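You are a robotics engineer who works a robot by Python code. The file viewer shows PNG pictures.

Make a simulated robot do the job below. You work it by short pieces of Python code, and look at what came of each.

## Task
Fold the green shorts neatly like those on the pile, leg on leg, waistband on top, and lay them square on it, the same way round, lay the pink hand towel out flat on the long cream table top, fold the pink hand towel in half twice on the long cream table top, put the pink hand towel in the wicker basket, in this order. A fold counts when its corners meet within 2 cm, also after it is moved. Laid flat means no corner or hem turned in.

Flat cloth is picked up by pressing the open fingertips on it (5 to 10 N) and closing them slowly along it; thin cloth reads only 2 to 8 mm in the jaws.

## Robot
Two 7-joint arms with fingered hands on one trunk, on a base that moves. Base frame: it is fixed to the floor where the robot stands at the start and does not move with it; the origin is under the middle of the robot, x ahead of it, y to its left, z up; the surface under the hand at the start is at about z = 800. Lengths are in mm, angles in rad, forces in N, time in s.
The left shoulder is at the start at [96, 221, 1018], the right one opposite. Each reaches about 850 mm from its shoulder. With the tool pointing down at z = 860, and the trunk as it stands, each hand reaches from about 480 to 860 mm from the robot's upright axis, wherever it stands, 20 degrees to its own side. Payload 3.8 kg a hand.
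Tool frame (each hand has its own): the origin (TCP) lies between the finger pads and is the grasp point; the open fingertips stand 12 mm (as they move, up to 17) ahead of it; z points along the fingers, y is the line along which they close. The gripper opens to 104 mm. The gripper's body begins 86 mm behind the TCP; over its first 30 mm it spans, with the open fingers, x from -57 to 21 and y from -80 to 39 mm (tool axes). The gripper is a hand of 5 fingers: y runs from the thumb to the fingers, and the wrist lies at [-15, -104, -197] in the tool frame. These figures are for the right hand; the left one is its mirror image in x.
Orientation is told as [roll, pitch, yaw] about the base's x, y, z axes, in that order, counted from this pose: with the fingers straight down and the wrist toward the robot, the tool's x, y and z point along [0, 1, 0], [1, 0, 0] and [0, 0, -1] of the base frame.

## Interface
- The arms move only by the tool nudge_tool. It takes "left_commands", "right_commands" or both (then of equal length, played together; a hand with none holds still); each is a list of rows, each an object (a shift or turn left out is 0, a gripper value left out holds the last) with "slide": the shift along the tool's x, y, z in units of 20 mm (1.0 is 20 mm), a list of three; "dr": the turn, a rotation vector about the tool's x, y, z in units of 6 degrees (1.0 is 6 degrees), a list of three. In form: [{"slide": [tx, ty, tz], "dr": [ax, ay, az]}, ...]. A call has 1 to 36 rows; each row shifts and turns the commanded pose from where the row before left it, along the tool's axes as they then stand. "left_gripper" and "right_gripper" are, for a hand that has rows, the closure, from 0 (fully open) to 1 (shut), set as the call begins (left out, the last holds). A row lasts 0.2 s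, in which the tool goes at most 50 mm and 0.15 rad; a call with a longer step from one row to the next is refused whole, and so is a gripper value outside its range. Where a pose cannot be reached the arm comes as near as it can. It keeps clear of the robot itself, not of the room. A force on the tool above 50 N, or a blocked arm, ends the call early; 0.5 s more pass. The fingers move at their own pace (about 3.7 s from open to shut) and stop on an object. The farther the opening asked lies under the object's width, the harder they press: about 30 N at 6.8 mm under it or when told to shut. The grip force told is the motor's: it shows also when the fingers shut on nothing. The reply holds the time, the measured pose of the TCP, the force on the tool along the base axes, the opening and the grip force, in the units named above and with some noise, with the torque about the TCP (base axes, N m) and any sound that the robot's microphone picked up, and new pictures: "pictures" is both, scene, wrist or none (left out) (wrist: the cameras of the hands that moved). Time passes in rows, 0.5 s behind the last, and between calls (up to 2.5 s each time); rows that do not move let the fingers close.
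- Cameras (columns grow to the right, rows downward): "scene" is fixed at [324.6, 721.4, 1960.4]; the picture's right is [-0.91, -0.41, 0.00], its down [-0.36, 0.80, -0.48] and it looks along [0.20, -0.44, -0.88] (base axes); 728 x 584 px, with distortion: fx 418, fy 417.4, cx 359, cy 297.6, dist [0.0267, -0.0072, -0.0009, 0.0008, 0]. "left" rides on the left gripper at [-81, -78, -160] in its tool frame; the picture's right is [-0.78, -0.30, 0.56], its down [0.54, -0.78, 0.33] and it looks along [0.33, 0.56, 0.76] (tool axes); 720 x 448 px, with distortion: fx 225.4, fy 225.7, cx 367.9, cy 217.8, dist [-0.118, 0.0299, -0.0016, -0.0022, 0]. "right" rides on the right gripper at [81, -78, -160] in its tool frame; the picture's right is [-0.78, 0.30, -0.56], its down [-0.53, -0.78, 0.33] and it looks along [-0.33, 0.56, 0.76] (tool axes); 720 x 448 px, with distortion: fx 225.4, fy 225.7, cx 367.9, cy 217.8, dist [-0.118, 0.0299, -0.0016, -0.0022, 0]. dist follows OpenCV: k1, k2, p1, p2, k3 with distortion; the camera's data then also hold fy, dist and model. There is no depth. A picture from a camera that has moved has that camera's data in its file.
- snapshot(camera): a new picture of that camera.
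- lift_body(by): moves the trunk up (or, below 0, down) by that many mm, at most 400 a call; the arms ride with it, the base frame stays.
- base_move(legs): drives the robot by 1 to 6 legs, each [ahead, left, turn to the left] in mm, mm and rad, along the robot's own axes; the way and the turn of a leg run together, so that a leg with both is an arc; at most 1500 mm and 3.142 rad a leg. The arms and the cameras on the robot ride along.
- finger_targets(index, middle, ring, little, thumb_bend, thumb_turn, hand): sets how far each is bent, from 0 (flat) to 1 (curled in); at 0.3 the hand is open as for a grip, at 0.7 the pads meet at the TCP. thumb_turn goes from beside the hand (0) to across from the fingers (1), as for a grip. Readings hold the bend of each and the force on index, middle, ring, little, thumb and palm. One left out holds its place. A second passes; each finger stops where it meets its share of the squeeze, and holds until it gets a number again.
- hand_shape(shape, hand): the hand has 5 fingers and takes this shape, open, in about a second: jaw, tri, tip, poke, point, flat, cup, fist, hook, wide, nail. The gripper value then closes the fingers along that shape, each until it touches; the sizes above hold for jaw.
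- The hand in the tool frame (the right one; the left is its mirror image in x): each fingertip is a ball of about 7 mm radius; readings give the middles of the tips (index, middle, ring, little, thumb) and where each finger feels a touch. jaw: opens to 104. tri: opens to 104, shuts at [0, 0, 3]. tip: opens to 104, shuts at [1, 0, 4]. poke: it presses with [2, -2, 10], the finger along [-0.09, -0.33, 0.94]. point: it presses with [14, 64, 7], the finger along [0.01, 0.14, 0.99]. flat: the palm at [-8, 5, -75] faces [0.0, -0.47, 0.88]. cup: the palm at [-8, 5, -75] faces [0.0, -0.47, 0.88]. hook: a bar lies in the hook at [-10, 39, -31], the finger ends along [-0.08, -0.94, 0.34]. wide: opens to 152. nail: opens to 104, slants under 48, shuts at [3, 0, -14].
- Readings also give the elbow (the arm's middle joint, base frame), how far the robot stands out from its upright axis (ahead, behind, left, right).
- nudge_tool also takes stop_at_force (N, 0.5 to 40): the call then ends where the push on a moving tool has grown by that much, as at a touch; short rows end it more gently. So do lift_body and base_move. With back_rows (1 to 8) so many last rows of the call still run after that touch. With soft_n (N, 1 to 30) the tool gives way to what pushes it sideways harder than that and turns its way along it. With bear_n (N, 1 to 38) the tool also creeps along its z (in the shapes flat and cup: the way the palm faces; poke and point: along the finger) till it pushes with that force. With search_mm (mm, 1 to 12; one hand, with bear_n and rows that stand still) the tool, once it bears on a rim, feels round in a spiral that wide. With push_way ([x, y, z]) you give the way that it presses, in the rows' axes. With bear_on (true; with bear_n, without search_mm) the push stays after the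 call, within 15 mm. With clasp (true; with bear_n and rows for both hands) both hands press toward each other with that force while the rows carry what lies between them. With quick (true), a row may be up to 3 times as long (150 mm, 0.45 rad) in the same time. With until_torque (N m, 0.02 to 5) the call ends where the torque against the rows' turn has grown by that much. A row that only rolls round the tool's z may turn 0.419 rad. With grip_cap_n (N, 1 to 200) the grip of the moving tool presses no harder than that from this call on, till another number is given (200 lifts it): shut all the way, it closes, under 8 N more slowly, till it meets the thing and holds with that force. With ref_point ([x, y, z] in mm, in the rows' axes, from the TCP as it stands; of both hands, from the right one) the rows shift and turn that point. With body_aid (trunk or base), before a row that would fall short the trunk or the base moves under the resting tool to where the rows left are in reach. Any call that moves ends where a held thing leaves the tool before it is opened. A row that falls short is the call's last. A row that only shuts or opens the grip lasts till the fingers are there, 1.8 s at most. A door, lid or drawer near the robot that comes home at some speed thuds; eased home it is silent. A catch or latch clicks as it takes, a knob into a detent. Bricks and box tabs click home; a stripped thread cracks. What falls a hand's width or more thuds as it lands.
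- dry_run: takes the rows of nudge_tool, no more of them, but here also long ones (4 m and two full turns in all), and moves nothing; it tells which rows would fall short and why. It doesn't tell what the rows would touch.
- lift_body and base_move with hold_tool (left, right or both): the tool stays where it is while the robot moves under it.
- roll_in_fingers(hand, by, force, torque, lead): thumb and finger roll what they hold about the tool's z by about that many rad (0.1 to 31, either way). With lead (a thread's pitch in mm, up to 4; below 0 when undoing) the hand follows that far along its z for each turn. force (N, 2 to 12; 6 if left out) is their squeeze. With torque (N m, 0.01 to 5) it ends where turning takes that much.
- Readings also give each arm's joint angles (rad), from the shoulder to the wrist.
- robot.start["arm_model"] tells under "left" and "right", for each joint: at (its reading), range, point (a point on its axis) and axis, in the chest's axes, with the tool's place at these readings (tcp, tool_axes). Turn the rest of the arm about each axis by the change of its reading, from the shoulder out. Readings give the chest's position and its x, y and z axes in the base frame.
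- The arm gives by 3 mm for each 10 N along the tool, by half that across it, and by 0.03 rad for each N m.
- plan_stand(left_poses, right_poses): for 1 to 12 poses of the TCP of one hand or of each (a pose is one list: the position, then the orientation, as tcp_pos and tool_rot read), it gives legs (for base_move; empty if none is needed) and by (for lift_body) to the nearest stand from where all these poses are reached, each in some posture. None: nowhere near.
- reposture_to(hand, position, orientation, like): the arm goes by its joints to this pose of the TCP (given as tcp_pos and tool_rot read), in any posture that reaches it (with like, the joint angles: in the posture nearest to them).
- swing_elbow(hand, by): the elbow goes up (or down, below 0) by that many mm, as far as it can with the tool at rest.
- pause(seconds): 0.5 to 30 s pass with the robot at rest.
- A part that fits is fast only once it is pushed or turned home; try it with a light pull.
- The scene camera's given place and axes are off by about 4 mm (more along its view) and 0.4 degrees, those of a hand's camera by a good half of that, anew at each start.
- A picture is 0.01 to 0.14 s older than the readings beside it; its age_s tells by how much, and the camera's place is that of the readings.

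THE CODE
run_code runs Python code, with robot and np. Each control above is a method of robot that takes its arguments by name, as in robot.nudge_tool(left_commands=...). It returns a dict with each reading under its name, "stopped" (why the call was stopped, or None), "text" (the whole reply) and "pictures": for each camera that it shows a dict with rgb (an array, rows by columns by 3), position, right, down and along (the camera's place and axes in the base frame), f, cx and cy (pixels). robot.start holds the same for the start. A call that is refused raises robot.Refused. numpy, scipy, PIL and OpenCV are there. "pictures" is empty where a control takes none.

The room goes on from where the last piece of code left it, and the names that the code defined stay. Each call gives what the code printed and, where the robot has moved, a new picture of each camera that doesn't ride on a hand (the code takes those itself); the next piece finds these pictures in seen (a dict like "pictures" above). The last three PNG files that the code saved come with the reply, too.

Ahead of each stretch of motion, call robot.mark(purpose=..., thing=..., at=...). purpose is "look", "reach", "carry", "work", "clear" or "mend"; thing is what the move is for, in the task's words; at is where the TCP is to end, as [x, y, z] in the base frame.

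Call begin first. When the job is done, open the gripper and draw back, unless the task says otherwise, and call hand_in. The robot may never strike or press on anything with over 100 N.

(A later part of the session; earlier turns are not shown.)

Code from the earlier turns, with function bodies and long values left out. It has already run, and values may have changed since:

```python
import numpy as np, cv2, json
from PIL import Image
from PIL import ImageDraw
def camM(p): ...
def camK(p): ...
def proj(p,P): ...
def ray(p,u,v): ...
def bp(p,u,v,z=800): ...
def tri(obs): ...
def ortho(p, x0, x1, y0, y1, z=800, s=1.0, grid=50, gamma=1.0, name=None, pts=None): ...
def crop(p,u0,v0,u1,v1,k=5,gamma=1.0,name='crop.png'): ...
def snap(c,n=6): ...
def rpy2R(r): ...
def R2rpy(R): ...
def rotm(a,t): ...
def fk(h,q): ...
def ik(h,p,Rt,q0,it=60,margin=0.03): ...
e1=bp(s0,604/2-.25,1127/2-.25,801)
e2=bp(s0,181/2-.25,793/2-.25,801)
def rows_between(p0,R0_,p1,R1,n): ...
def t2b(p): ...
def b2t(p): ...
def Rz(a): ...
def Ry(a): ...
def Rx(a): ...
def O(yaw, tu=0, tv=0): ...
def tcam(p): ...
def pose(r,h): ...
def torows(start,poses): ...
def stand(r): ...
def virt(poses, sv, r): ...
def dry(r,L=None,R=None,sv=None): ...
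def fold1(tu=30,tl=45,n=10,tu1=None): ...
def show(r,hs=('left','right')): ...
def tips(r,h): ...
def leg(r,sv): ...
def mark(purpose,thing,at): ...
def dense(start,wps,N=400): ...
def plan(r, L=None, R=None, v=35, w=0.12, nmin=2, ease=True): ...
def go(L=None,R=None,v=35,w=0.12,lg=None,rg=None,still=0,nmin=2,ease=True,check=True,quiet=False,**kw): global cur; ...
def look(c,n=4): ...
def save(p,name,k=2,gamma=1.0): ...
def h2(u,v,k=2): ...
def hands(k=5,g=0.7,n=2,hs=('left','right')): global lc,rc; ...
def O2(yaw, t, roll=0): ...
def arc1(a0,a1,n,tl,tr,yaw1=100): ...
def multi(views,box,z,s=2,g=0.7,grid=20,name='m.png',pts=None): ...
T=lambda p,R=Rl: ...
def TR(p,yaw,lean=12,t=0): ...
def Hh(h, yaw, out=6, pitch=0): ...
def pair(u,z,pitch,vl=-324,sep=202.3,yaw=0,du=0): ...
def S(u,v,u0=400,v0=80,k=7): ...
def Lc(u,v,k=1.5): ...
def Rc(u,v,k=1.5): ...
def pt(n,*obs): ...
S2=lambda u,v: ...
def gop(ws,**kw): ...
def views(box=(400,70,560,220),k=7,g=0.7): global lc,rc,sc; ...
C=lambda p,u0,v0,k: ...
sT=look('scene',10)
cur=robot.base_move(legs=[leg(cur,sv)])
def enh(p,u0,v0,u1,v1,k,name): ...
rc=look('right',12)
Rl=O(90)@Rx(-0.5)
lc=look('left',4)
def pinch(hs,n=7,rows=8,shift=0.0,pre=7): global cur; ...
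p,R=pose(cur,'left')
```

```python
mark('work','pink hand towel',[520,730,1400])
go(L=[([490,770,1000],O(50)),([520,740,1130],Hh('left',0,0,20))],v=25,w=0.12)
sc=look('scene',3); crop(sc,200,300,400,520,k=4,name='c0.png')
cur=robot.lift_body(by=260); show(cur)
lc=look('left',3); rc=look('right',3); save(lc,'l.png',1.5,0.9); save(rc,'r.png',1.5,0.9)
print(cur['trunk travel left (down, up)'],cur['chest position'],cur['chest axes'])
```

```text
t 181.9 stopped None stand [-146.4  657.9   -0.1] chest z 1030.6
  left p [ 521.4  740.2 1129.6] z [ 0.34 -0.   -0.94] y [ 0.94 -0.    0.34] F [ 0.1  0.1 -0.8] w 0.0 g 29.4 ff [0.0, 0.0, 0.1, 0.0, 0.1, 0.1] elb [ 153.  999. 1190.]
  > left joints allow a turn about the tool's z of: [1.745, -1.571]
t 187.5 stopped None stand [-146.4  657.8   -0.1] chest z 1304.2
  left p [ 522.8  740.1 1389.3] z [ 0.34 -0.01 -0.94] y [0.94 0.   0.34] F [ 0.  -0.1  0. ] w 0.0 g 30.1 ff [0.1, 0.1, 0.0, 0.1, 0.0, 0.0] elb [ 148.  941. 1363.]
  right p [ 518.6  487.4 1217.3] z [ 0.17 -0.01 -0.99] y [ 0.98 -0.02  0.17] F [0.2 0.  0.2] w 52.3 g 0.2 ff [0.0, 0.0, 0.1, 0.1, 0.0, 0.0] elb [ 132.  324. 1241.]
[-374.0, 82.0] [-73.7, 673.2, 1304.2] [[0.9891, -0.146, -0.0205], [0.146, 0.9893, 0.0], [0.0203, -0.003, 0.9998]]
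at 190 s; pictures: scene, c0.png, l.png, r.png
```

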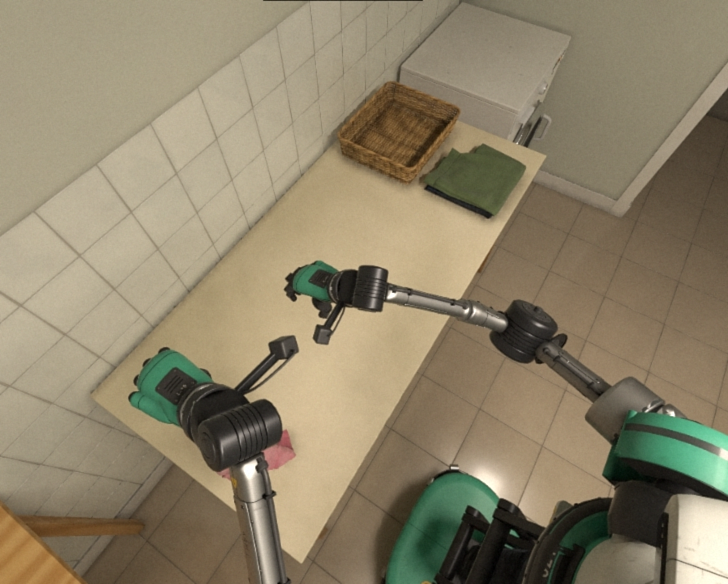

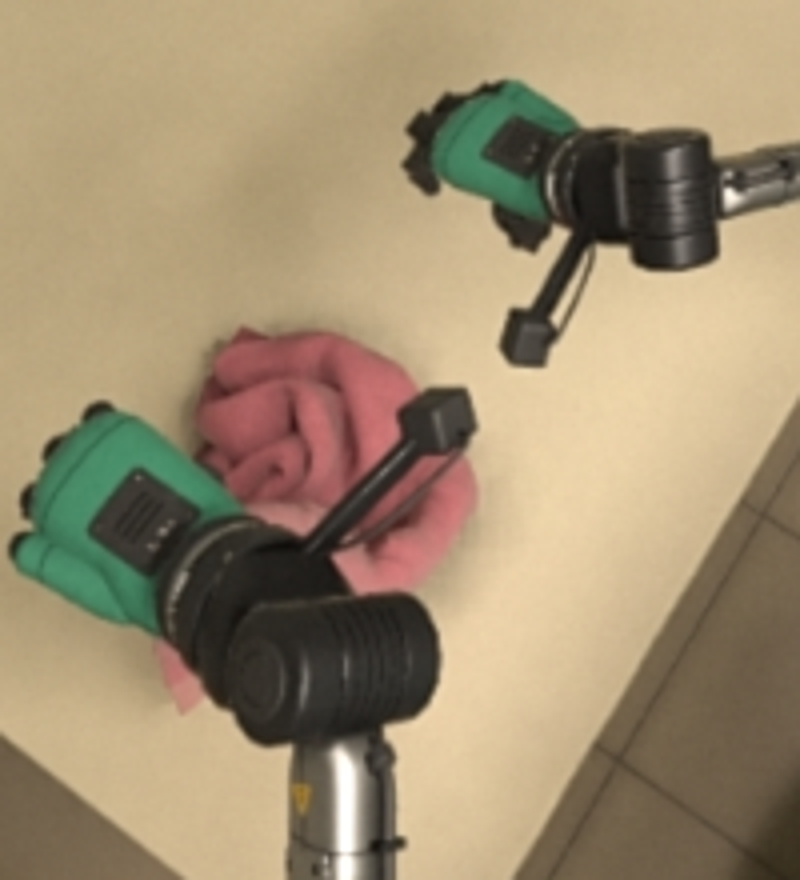

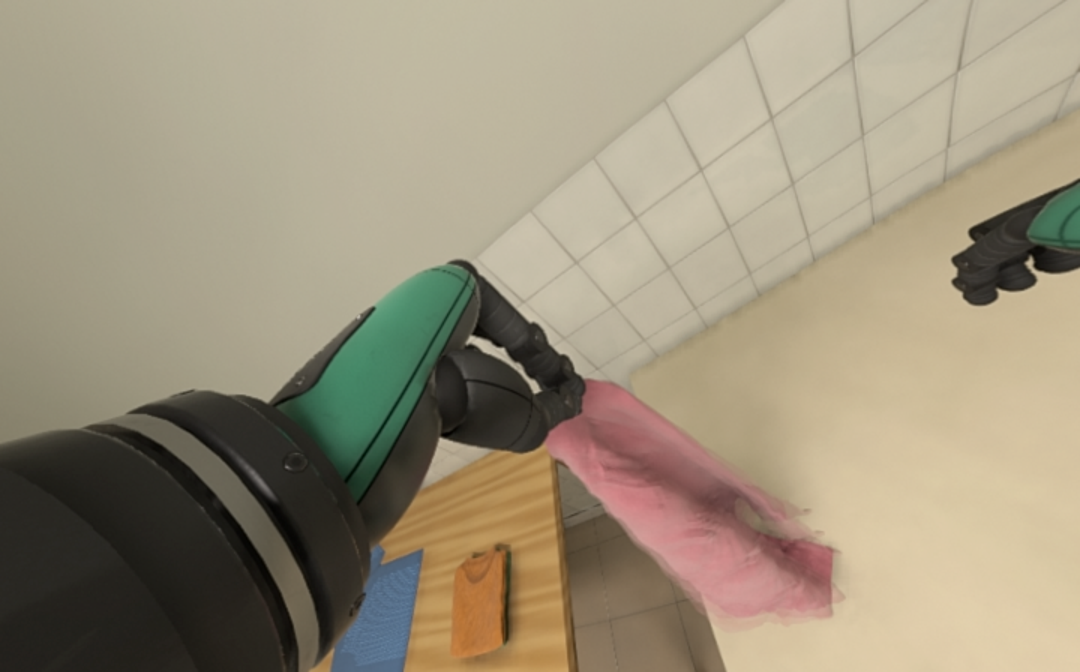

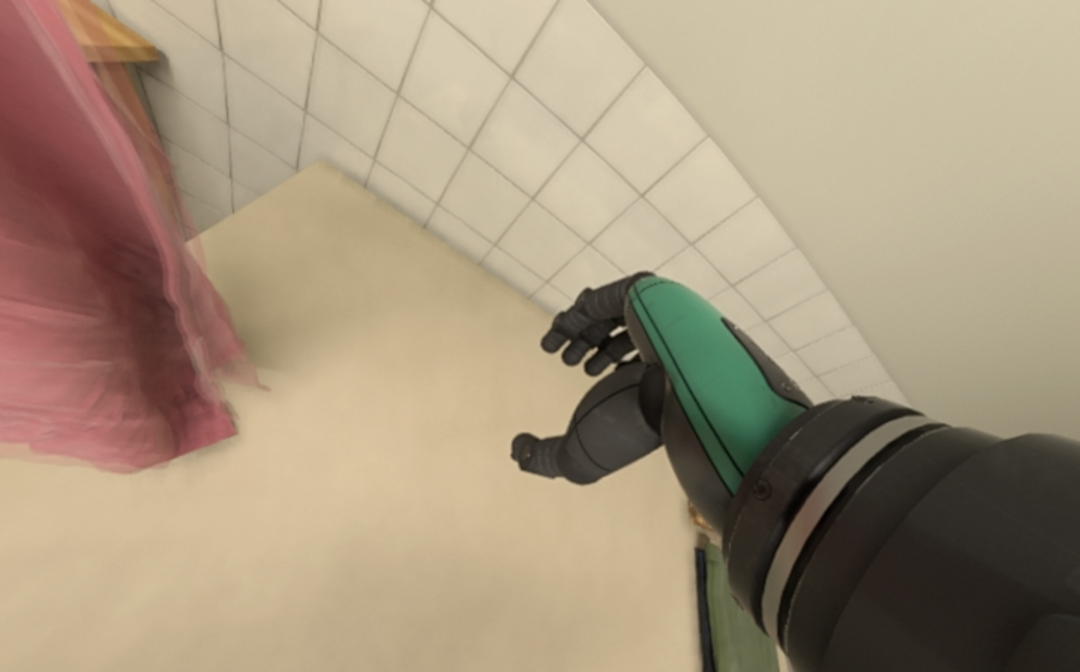

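```python
lc=look('left',1); rc=look('right',1); sc=look('scene',1)
enh(lc,350,235,600,448,5,'l.png'); enh(rc,0,0,240,340,4,'r.png'); enh(sc,200,400,330,510,7,'c1.png')
print(lc['position'],rc['position'])
```

```text
[ 393.0173646   662.09240376 1512.4       ] [ 413.64646987  571.12383768 1360.8       ]
at 193 s; pictures: l.png, r.png, c1.png
```

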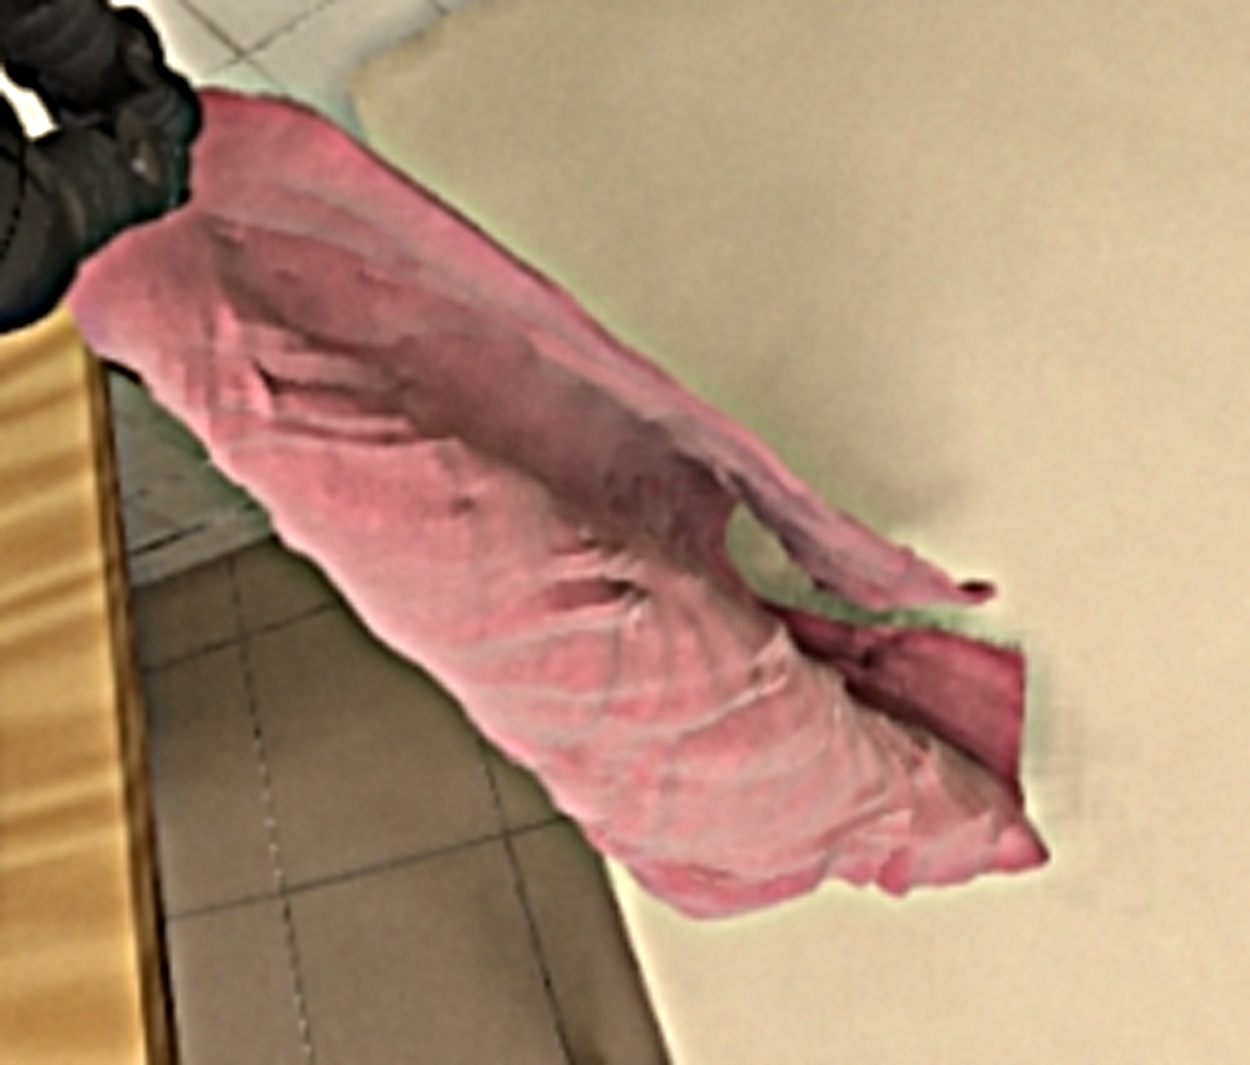

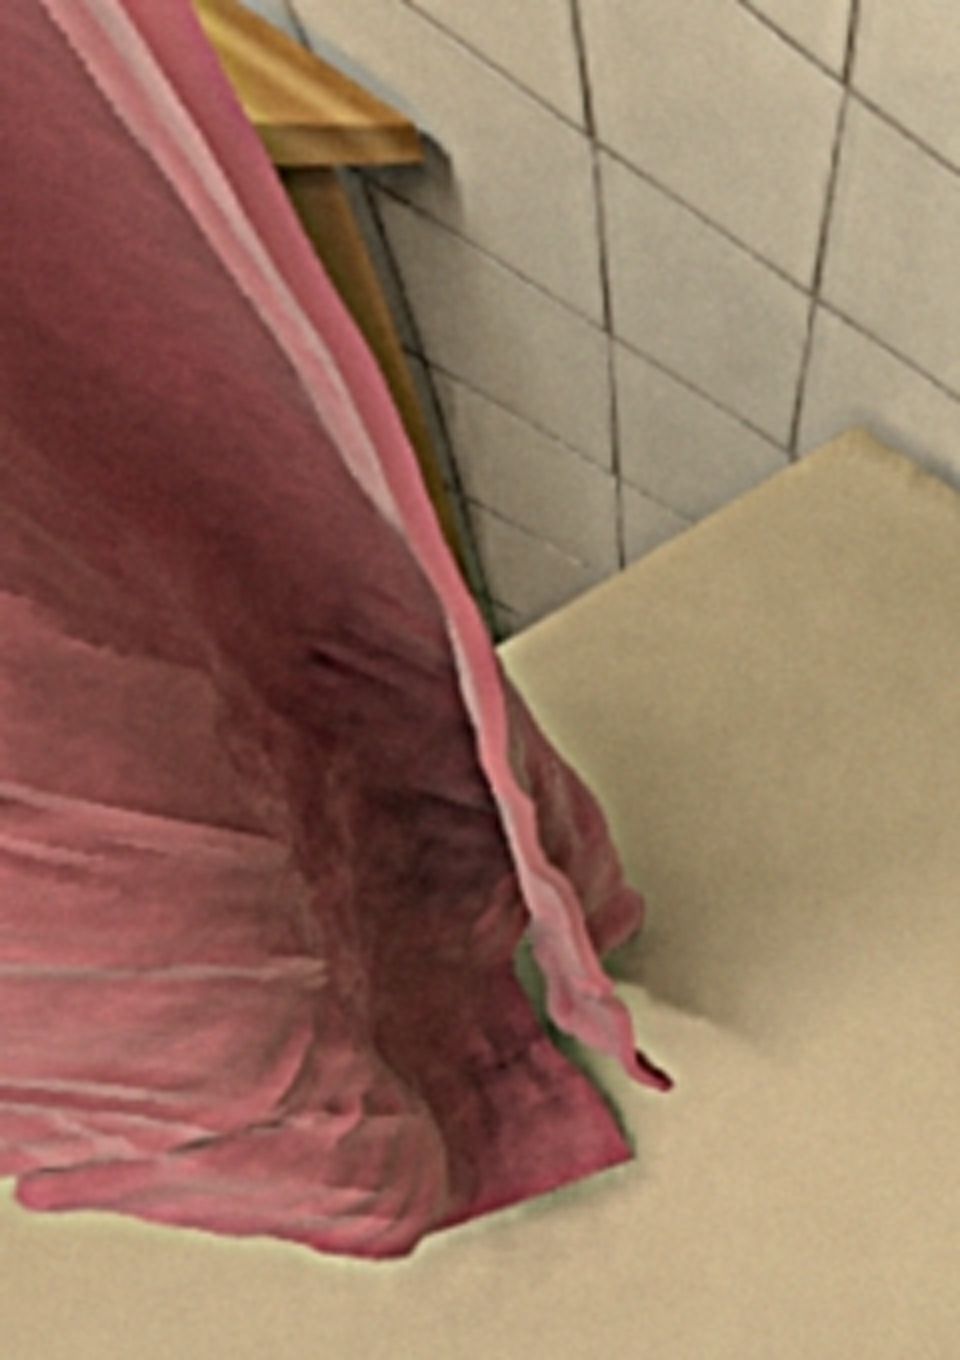

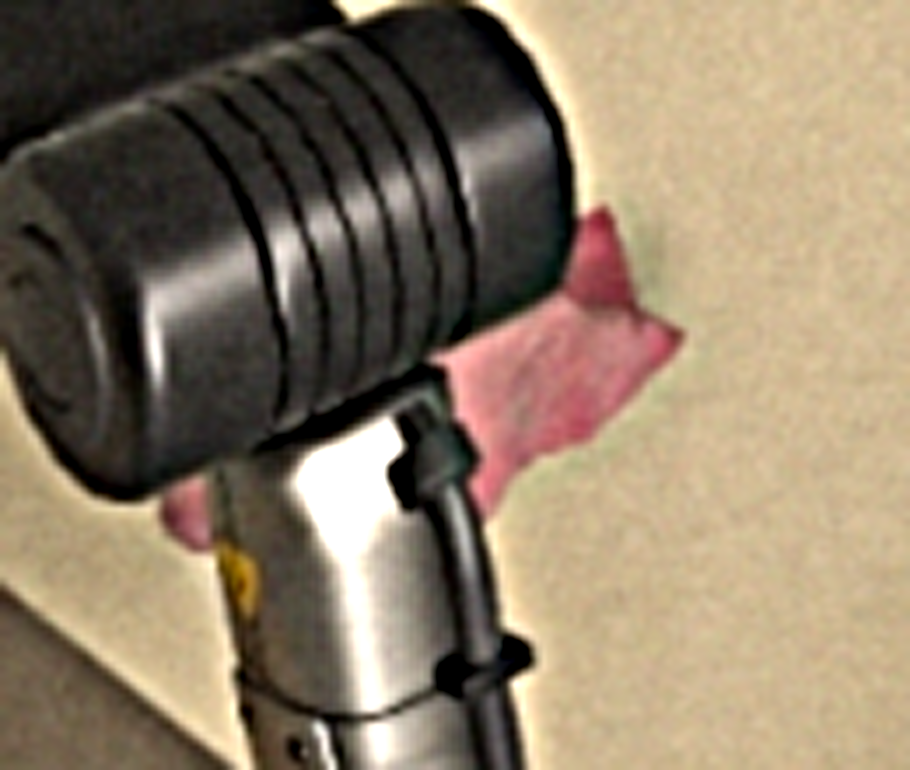

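```python
a=C(lc,350,235,5); b=C(rc,0,0,4); c=C(sc,200,400,7)
pt('long corner',a(993,590),b(668,1088))
pt('bottom corner',a(1023,655),b(632,1158),c(605,205))
pt('fold',a(1048,858),b(395,1258),c(685,335))
pt('e1',a(880,607),b(560,1025))
pt('e2',a(905,550),b(600,985))
pt('left',a(705,917),c(200,550))
pt('left2',a(900,895),b(20,1195),c(590,440))
l2=look('left',1); r2=look('right',1)
enh(l2,470,300,580,400,9,'l.png'); enh(r2,100,180,200,310,8,'r.png')
```

```text
long corner [509.3 656.2 932.8] [3.9 3.9]
bottom corner [500.4 666.  835.4] [6.4 3.1 4.3]
fold [435.8 693.7 889.4] [4.7 4.1 1.3]
e1 [514.4 697.1 937.6] [2.2 2.2]
e2 [ 512.8  675.6 1009.3] [1.8 1.8]
left [ 444.8  794.9 1105.3] [35. 35.]
left2 [429.9 739.9 956.5] [4.2 4.6 1.5]
at 195 s; pictures: l.png, r.png
```

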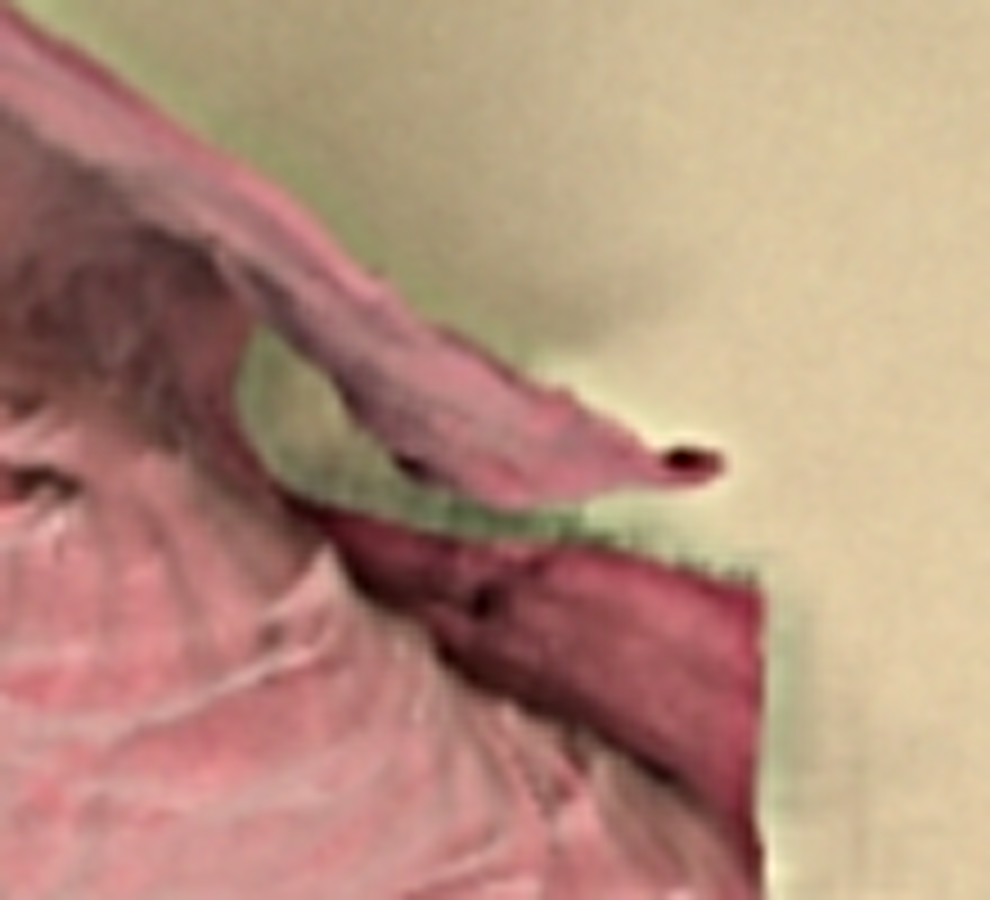

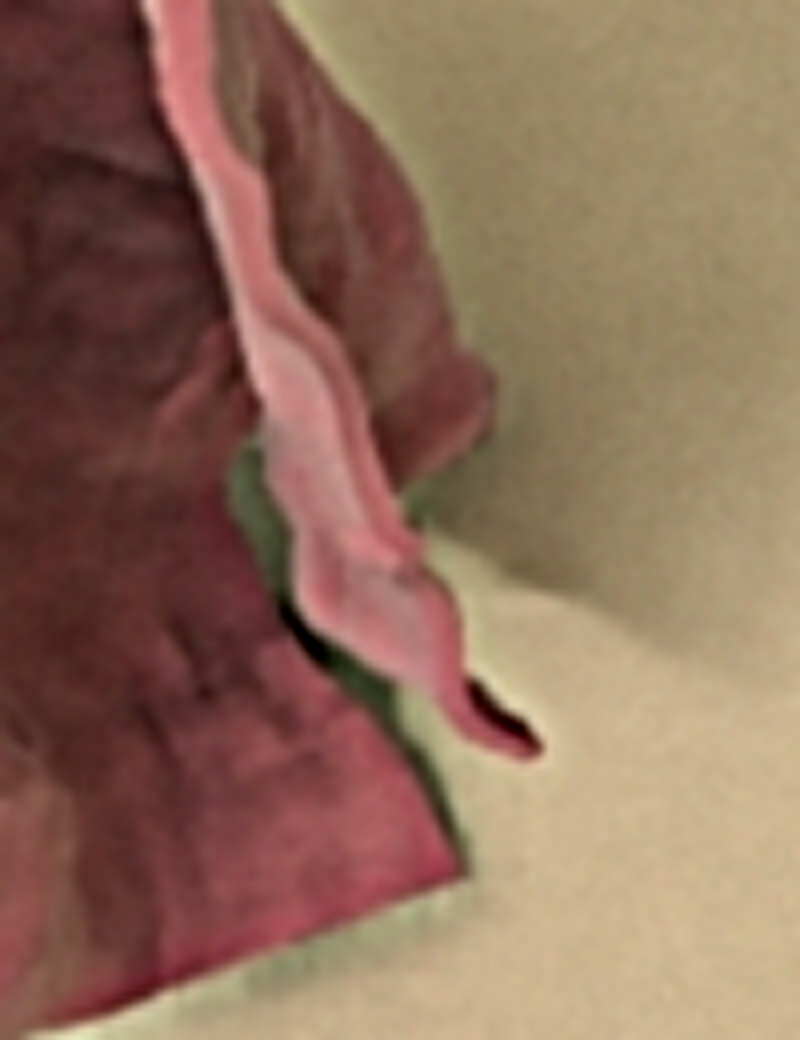

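```python
pL,RL=pose(cur,'left')
for sv in [(-30,530,0),(0,560,0),(-60,560,0)]:
  for tv,yaw in ((85,0),(75,0),(75,15)):
    Rg=Rz(-yaw)@O(0,0,tv)
    Rp=[([560,420,1100],O(0,0,40)),([509,590,960],Rg),([509,680,945],Rg),([530,500,1100],O(0,0,45)),([560,280,1250],Hh('right',0,15,20))]
    Lp=[(pL,RL)]*3+[([540,745,1330],RL),([560,750,1250],Hh('left',0,15,20))]
    print(sv,tv,yaw,[l[:140] for l in dry(cur,Lp,Rp,sv=sv).split('\n')])
```

```text
(-30, 530, 0) 85 0 ['every row is in reach']
(-30, 530, 0) 75 0 ['every row is in reach']
(-30, 530, 0) 75 15 ['every row is in reach']
(0, 560, 0) 85 0 ['every row is in reach']
(0, 560, 0) 75 0 ['every row is in reach']
(0, 560, 0) 75 15 ['every row is in reach']
(-60, 560, 0) 85 0 ['every row is in reach']
(-60, 560, 0) 75 0 ['every row is in reach']
(-60, 560, 0) 75 15 ['every row is in reach']
at 195 s; pictures: scene
```

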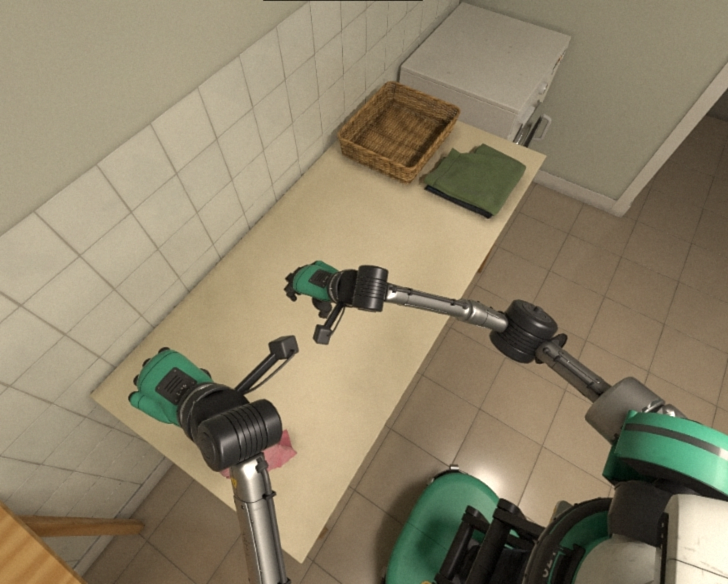

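```python
def tp(u,z,pitch,vc=520,sep=470,out=15):
    return ([u,vc+sep/2,z],Hh('left',0,out,pitch)),([u,vc-sep/2,z],Hh('right',0,0,pitch))
lay=[(820,1180,35),(760,1140,35),(620,1020,35),(480,880,35),(420,835,35),(390,850,30)]
for u0 in (-20,0,20):
    print(u0,[l[:140] for l in dry(cur,[tp(*w)[0] for w in lay],[tp(*w)[1] for w in lay],sv=(u0,520,0)).split('\n')])
mark('reach','pink hand towel',[509,600,955])
cur=robot.base_move(legs=[leg(cur,(5,520,0))],hold_tool='left'); show(cur)
```

```text
-20 ['left hand would fall short: row 1 (row 1: the arm is stretched; short by 11.0 mm and 0.017 rad; another posture of the arm reaches the last ', 'right hand would fall short: row 1 (row 1: the arm is stretched; short by 4.0 mm and 0.0 rad; another posture of the arm reaches the last po']
0 ['every row is in reach']
20 ['every row is in reach']
t 199.7 stopped None stand [  3.3 517.3   0.1] chest z 1304.2
  left p [ 519.7  737.4 1389.6] z [ 0.34 -0.01 -0.94] y [0.94 0.   0.34] F [ 0.1  0.1 -0.8] w 0.0 g 29.7 ff [0.0, 0.1, 0.1, 0.0, 0.1, 0.1] elb [ 213.  955. 1323.]
  right p [ 668.   348.8 1218.4] z [ 0.17 -0.01 -0.98] y [ 0.98 -0.02  0.18] F [0.1 0.2 0.2] w 52.3 g 0.1 ff [0.1, 0.0, 0.0, 0.0, 0.0, 0.1] elb [ 282.  184. 1240.]
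at 200 s; pictures: scene
```

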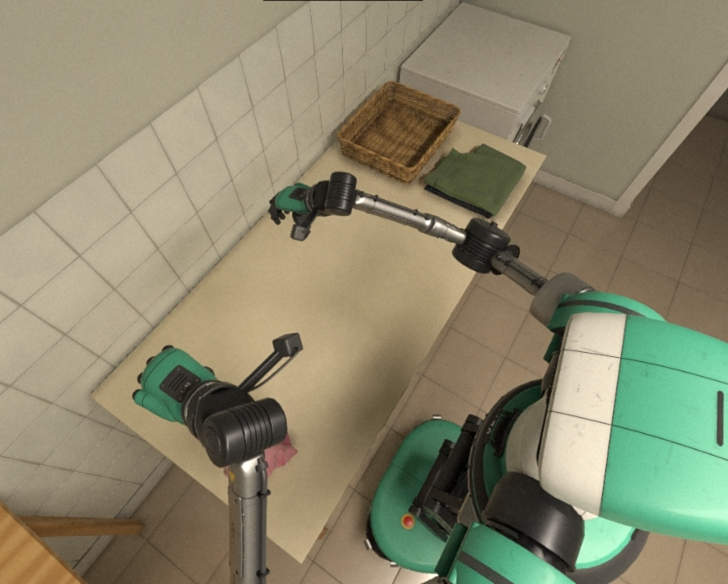

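```python
Rg=O(0,0,80)
go(R=[([570,450,1070],O(0,5,45)),([509,565,965],Rg)],v=32,w=0.11,rg=0.45,still=2)
lc=look('left',1); rc=look('right',1)
save(rc,'r.png',2,0.85); enh(lc,430,235,720,448,4,'l.png')
```

```text
t 204.7 stopped None stand [  3.3 517.3   0.1] chest z 1304.1
  right p [509.2 565.1 965.1] z [ 0.    0.99 -0.17] y [ 1. -0.  0.] F [ 0.4 -0.   0.4] w 56.2 g 0.0 ff [0.0, 0.0, 0.0, 0.0, 0.0, 0.0] elb [ 107.  233. 1031.]
  > left_mean force: [0.28, 0.2, -1.07]
  > right_mean force: [0.34, -0.08, 0.43]
  > right joints allow a turn about the tool's z of: [0.0, -1.047]
at 205 s; pictures: scene, r.png, l.png
```

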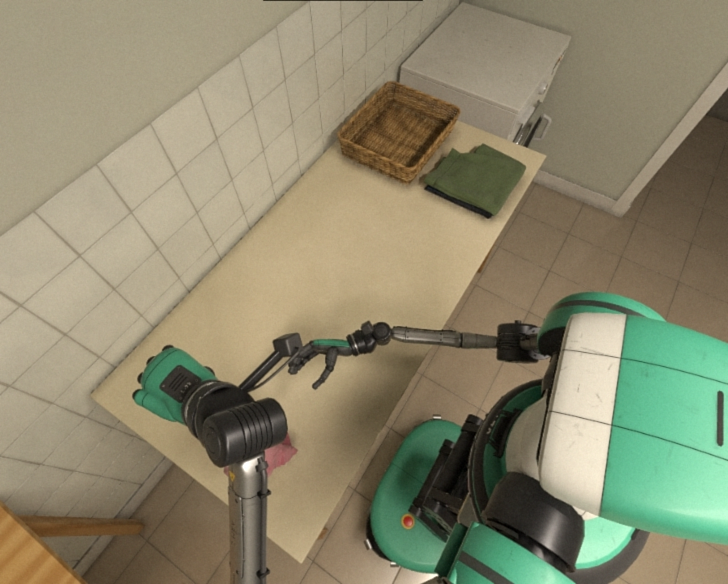

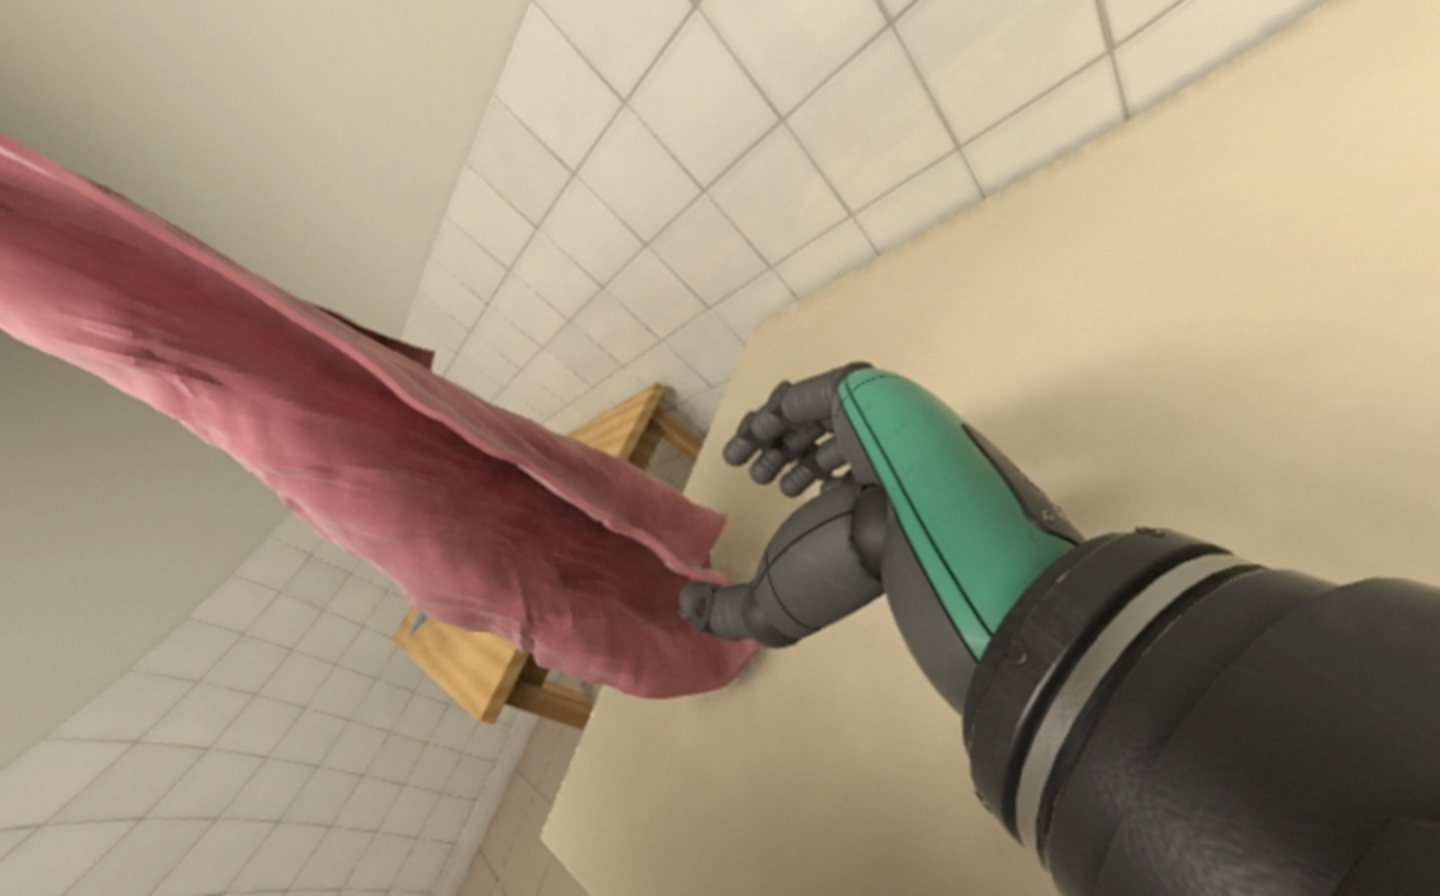

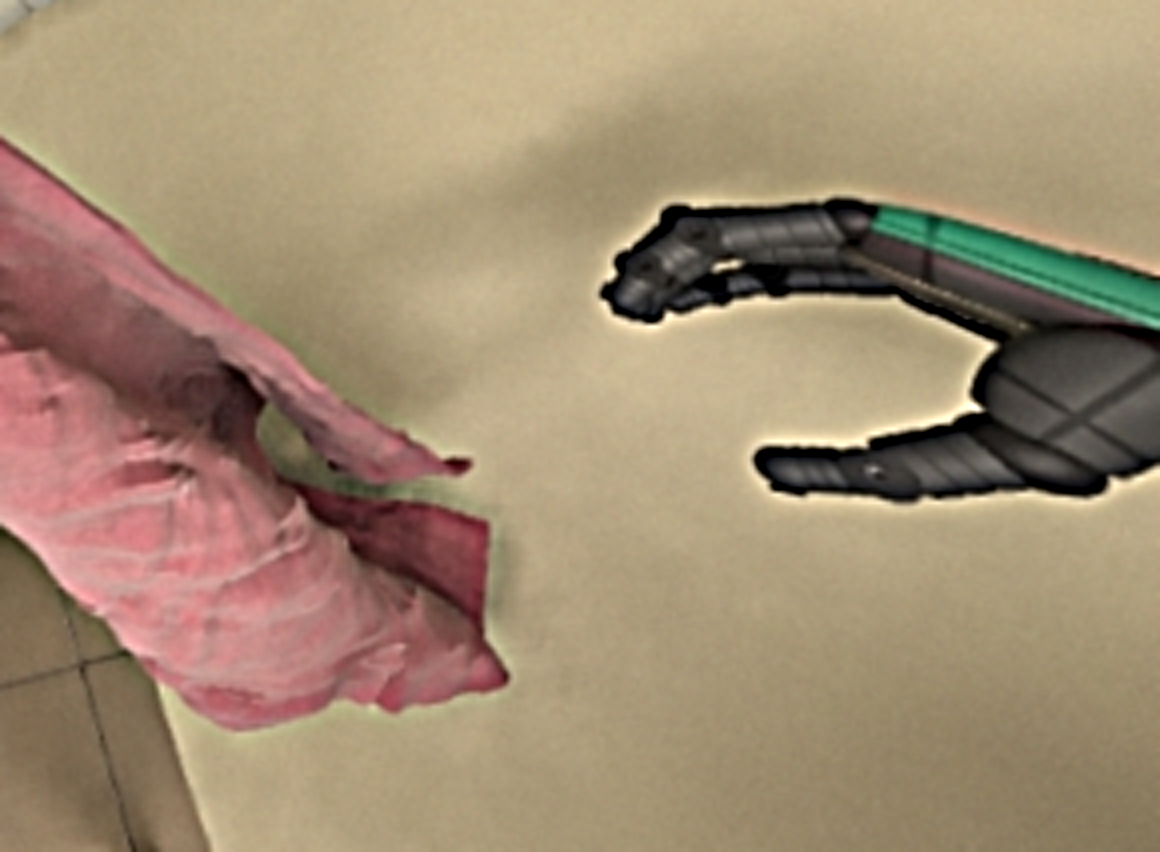

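```python
rc=look('right',4); lc=look('left',4)
enh(rc,280,220,400,330,9,'r.png'); enh(lc,480,315,570,385,11,'l.png')
a=C(lc,430,235,4)
X=pt('tip',a(472,465),(rc,*h2(724,580)))
pt('short corner',(rc,*h2(434,351)),(lc,*proj(lc,[600,800,1050])))
for z in (900,915,930): print(z,bp(*a(472,465),z).round(0),bp(*a(380,483),z).round(0),proj(rc,bp(*a(472,465),z))*2,proj(rc,bp(*a(380,483),z))*2)
print(proj(lc,tips(cur,'right')[[0,4]]),a(635,300)[1:],a(775,465)[1:])
```

```text
tip [516.  651.2 887.7] [1.3 1.3]
short corner [ 580.9  779.  1110.1] [8. 8.]
900 [512. 652. 900.] [519. 697. 900.] [707.39786796 578.65989085] [670.41468786 570.66064254]
915 [509. 652. 915.] [516. 696. 915.] [688.69780087 572.57217531] [653.65044911 565.10582666]
930 [506. 652. 930.] [513. 695. 930.] [668.83545323 566.03059641] [635.90375914 559.16370342]
[[574.71749173 308.78514555]
 [611.47952758 350.49790902]] (588.375, 309.625) (623.375, 350.875)
at 205 s; pictures: r.png, l.png
```

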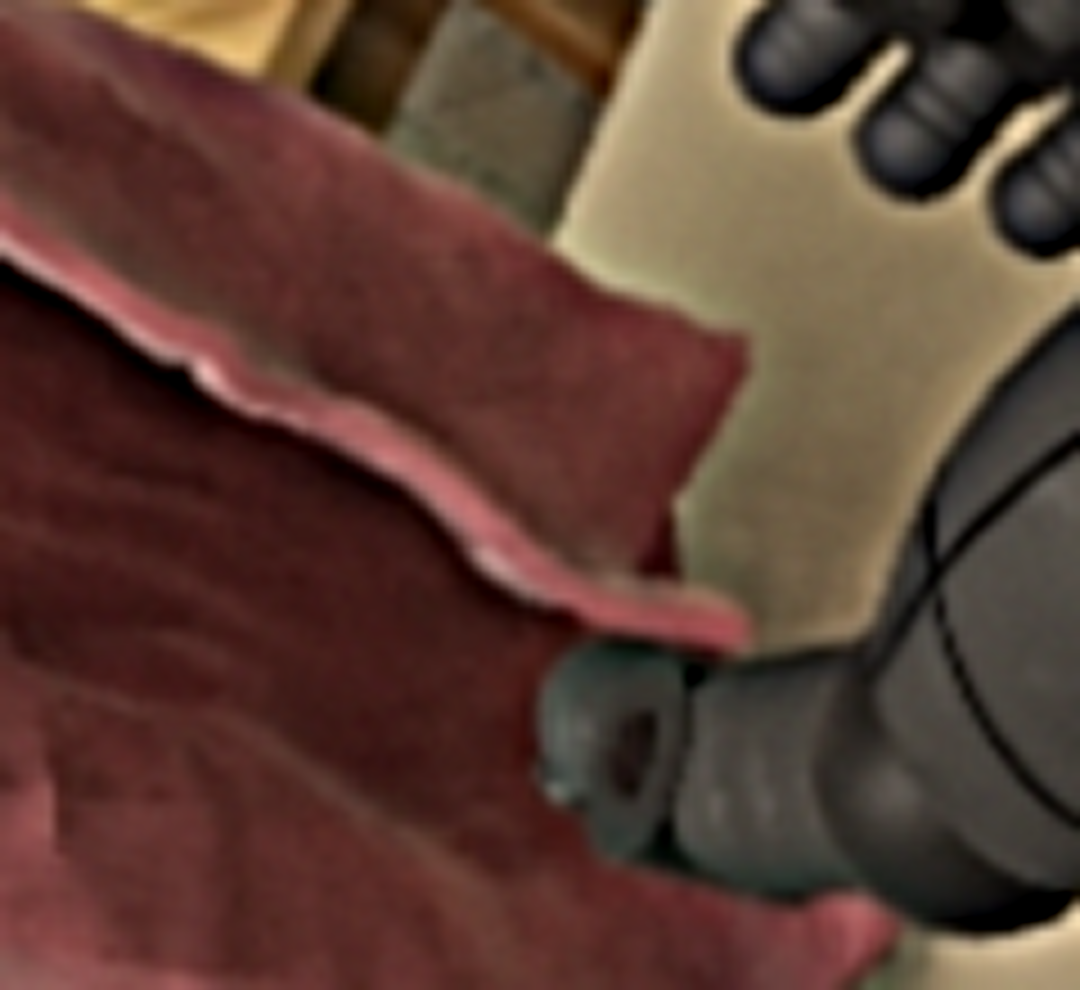

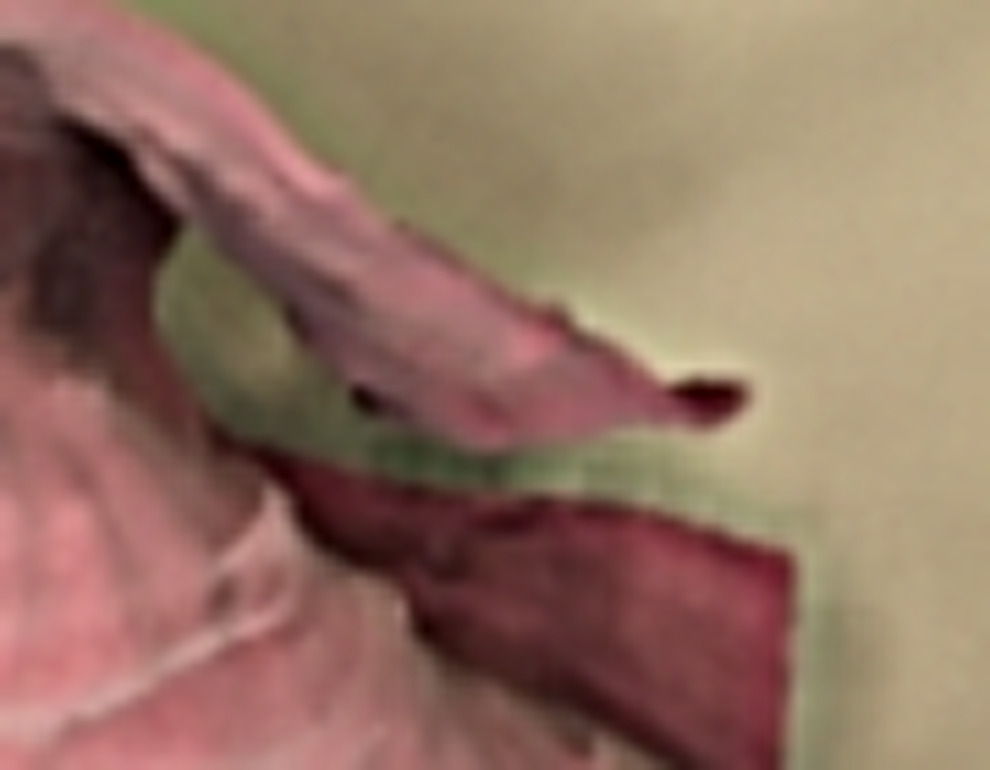

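```python
FL=b2t(e2); NL=b2t(e1); print(FL,NL)
print('right cam',proj(rc,FL)*2,(757,328),proj(rc,NL)*2,(541,836))
print('left cam',proj(lc,FL))
def overlay(p,P,name,k=2,box=None):
    im=Image.fromarray(p['rgb']).resize((p['rgb'].shape[1]*k,p['rgb'].shape[0]*k),Image.BICUBIC); D=ImageDraw.Draw(im)
    for u,v in (proj(p,np.array(P))+.5)*k: D.ellipse([u-2,v-2,u+2,v+2],outline=(0,255,255))
    if box: im=im.crop([b*k for b in box])
    im.save(name)
edge=[FL+(NL-FL)*t for t in np.linspace(0,1,12)]+[FL+[0,-100*i,0] for i in range(1,9)]
P=list(tips(cur,'right'))+list(tips(cur,'left'))+edge
overlay(lc,P,'l.png',3,(330,100,720,448)); sc=look('scene',3); overlay(sc,P,'s.png',4,(200,280,420,480))
```

```text
[1021.92886025  886.06335981  801.        ] [292.66286382 890.23632433 801.        ]
right cam [758.63329256 326.42114109] (757, 328) [538.5117651  845.68200093] (541, 836)
left cam [416.39049422 251.54318041]
at 205 s; pictures: l.png, s.png
```

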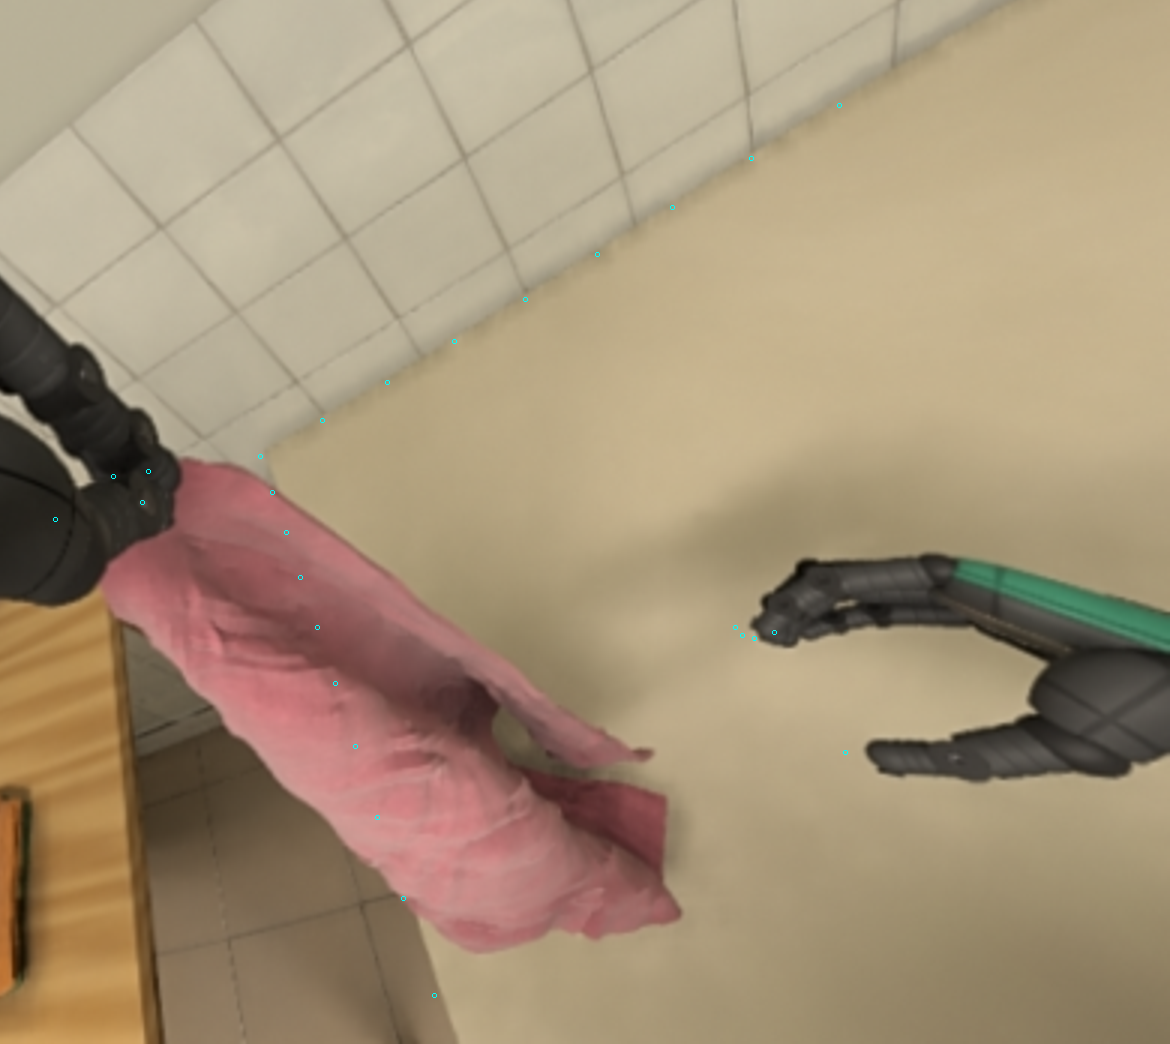

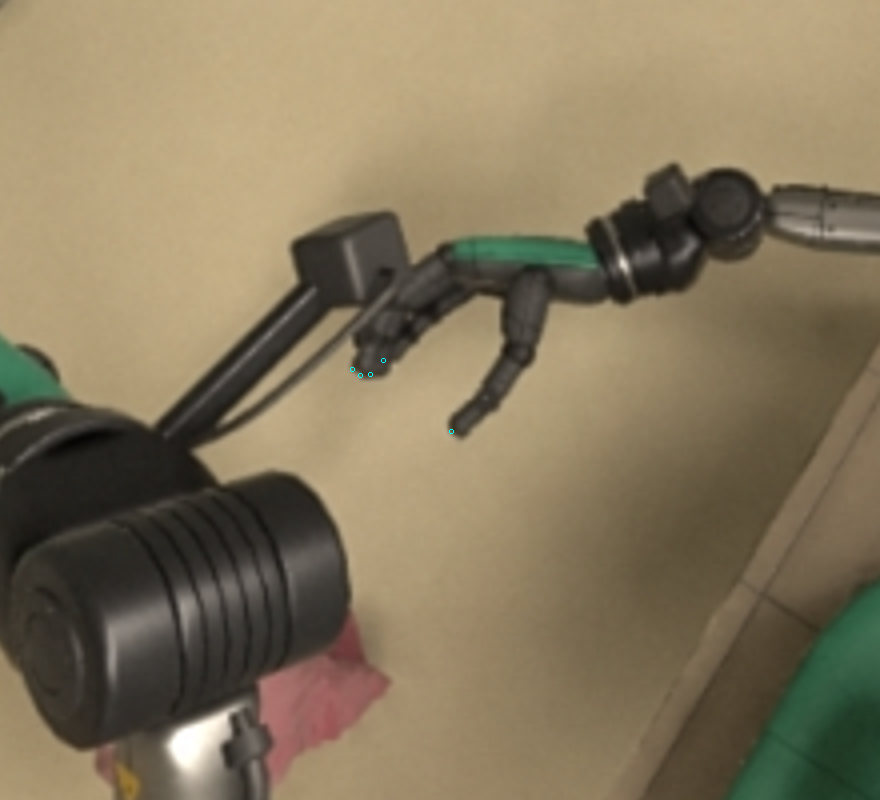

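```python
u_,v_=a(472,465)[1:]
X=pt('tip',(lc,u_-12,v_-0.5),(rc,*h2(724,580)))
Rg=O(0,0,78)
G=X+[0,22,21]; print(G)
mark('reach','pink hand towel',G)
go(R=[([G[0],625,G[2]+18],Rg),(G,Rg)],v=14,rg=0.52,still=1)
rc=look('right',2); lc=look('left',2)
enh(rc,270,180,440,350,6,'r.png'); enh(lc,470,280,620,410,7,'l.png')
```

```text
tip [526.1 672.6 870.7] [0.5 0.5]
[526.11621071 694.56356104 891.69296435]
t 207.8 stopped None stand [  3.3 517.3   0.1] chest z 1304.2
  right p [525.7 694.6 891. ] z [-0.    0.98 -0.21] y [ 1.  0. -0.] F [ 0.4 -0.1  0.3] w 49.9 g 0.0 ff [0.0, 0.0, 0.0, 0.0, 0.0, 0.0] elb [ 165.  343. 1054.]
  > right joints allow a turn about the tool's z of: [0.0, -0.349]
at 208 s; pictures: scene, r.png, l.png
```

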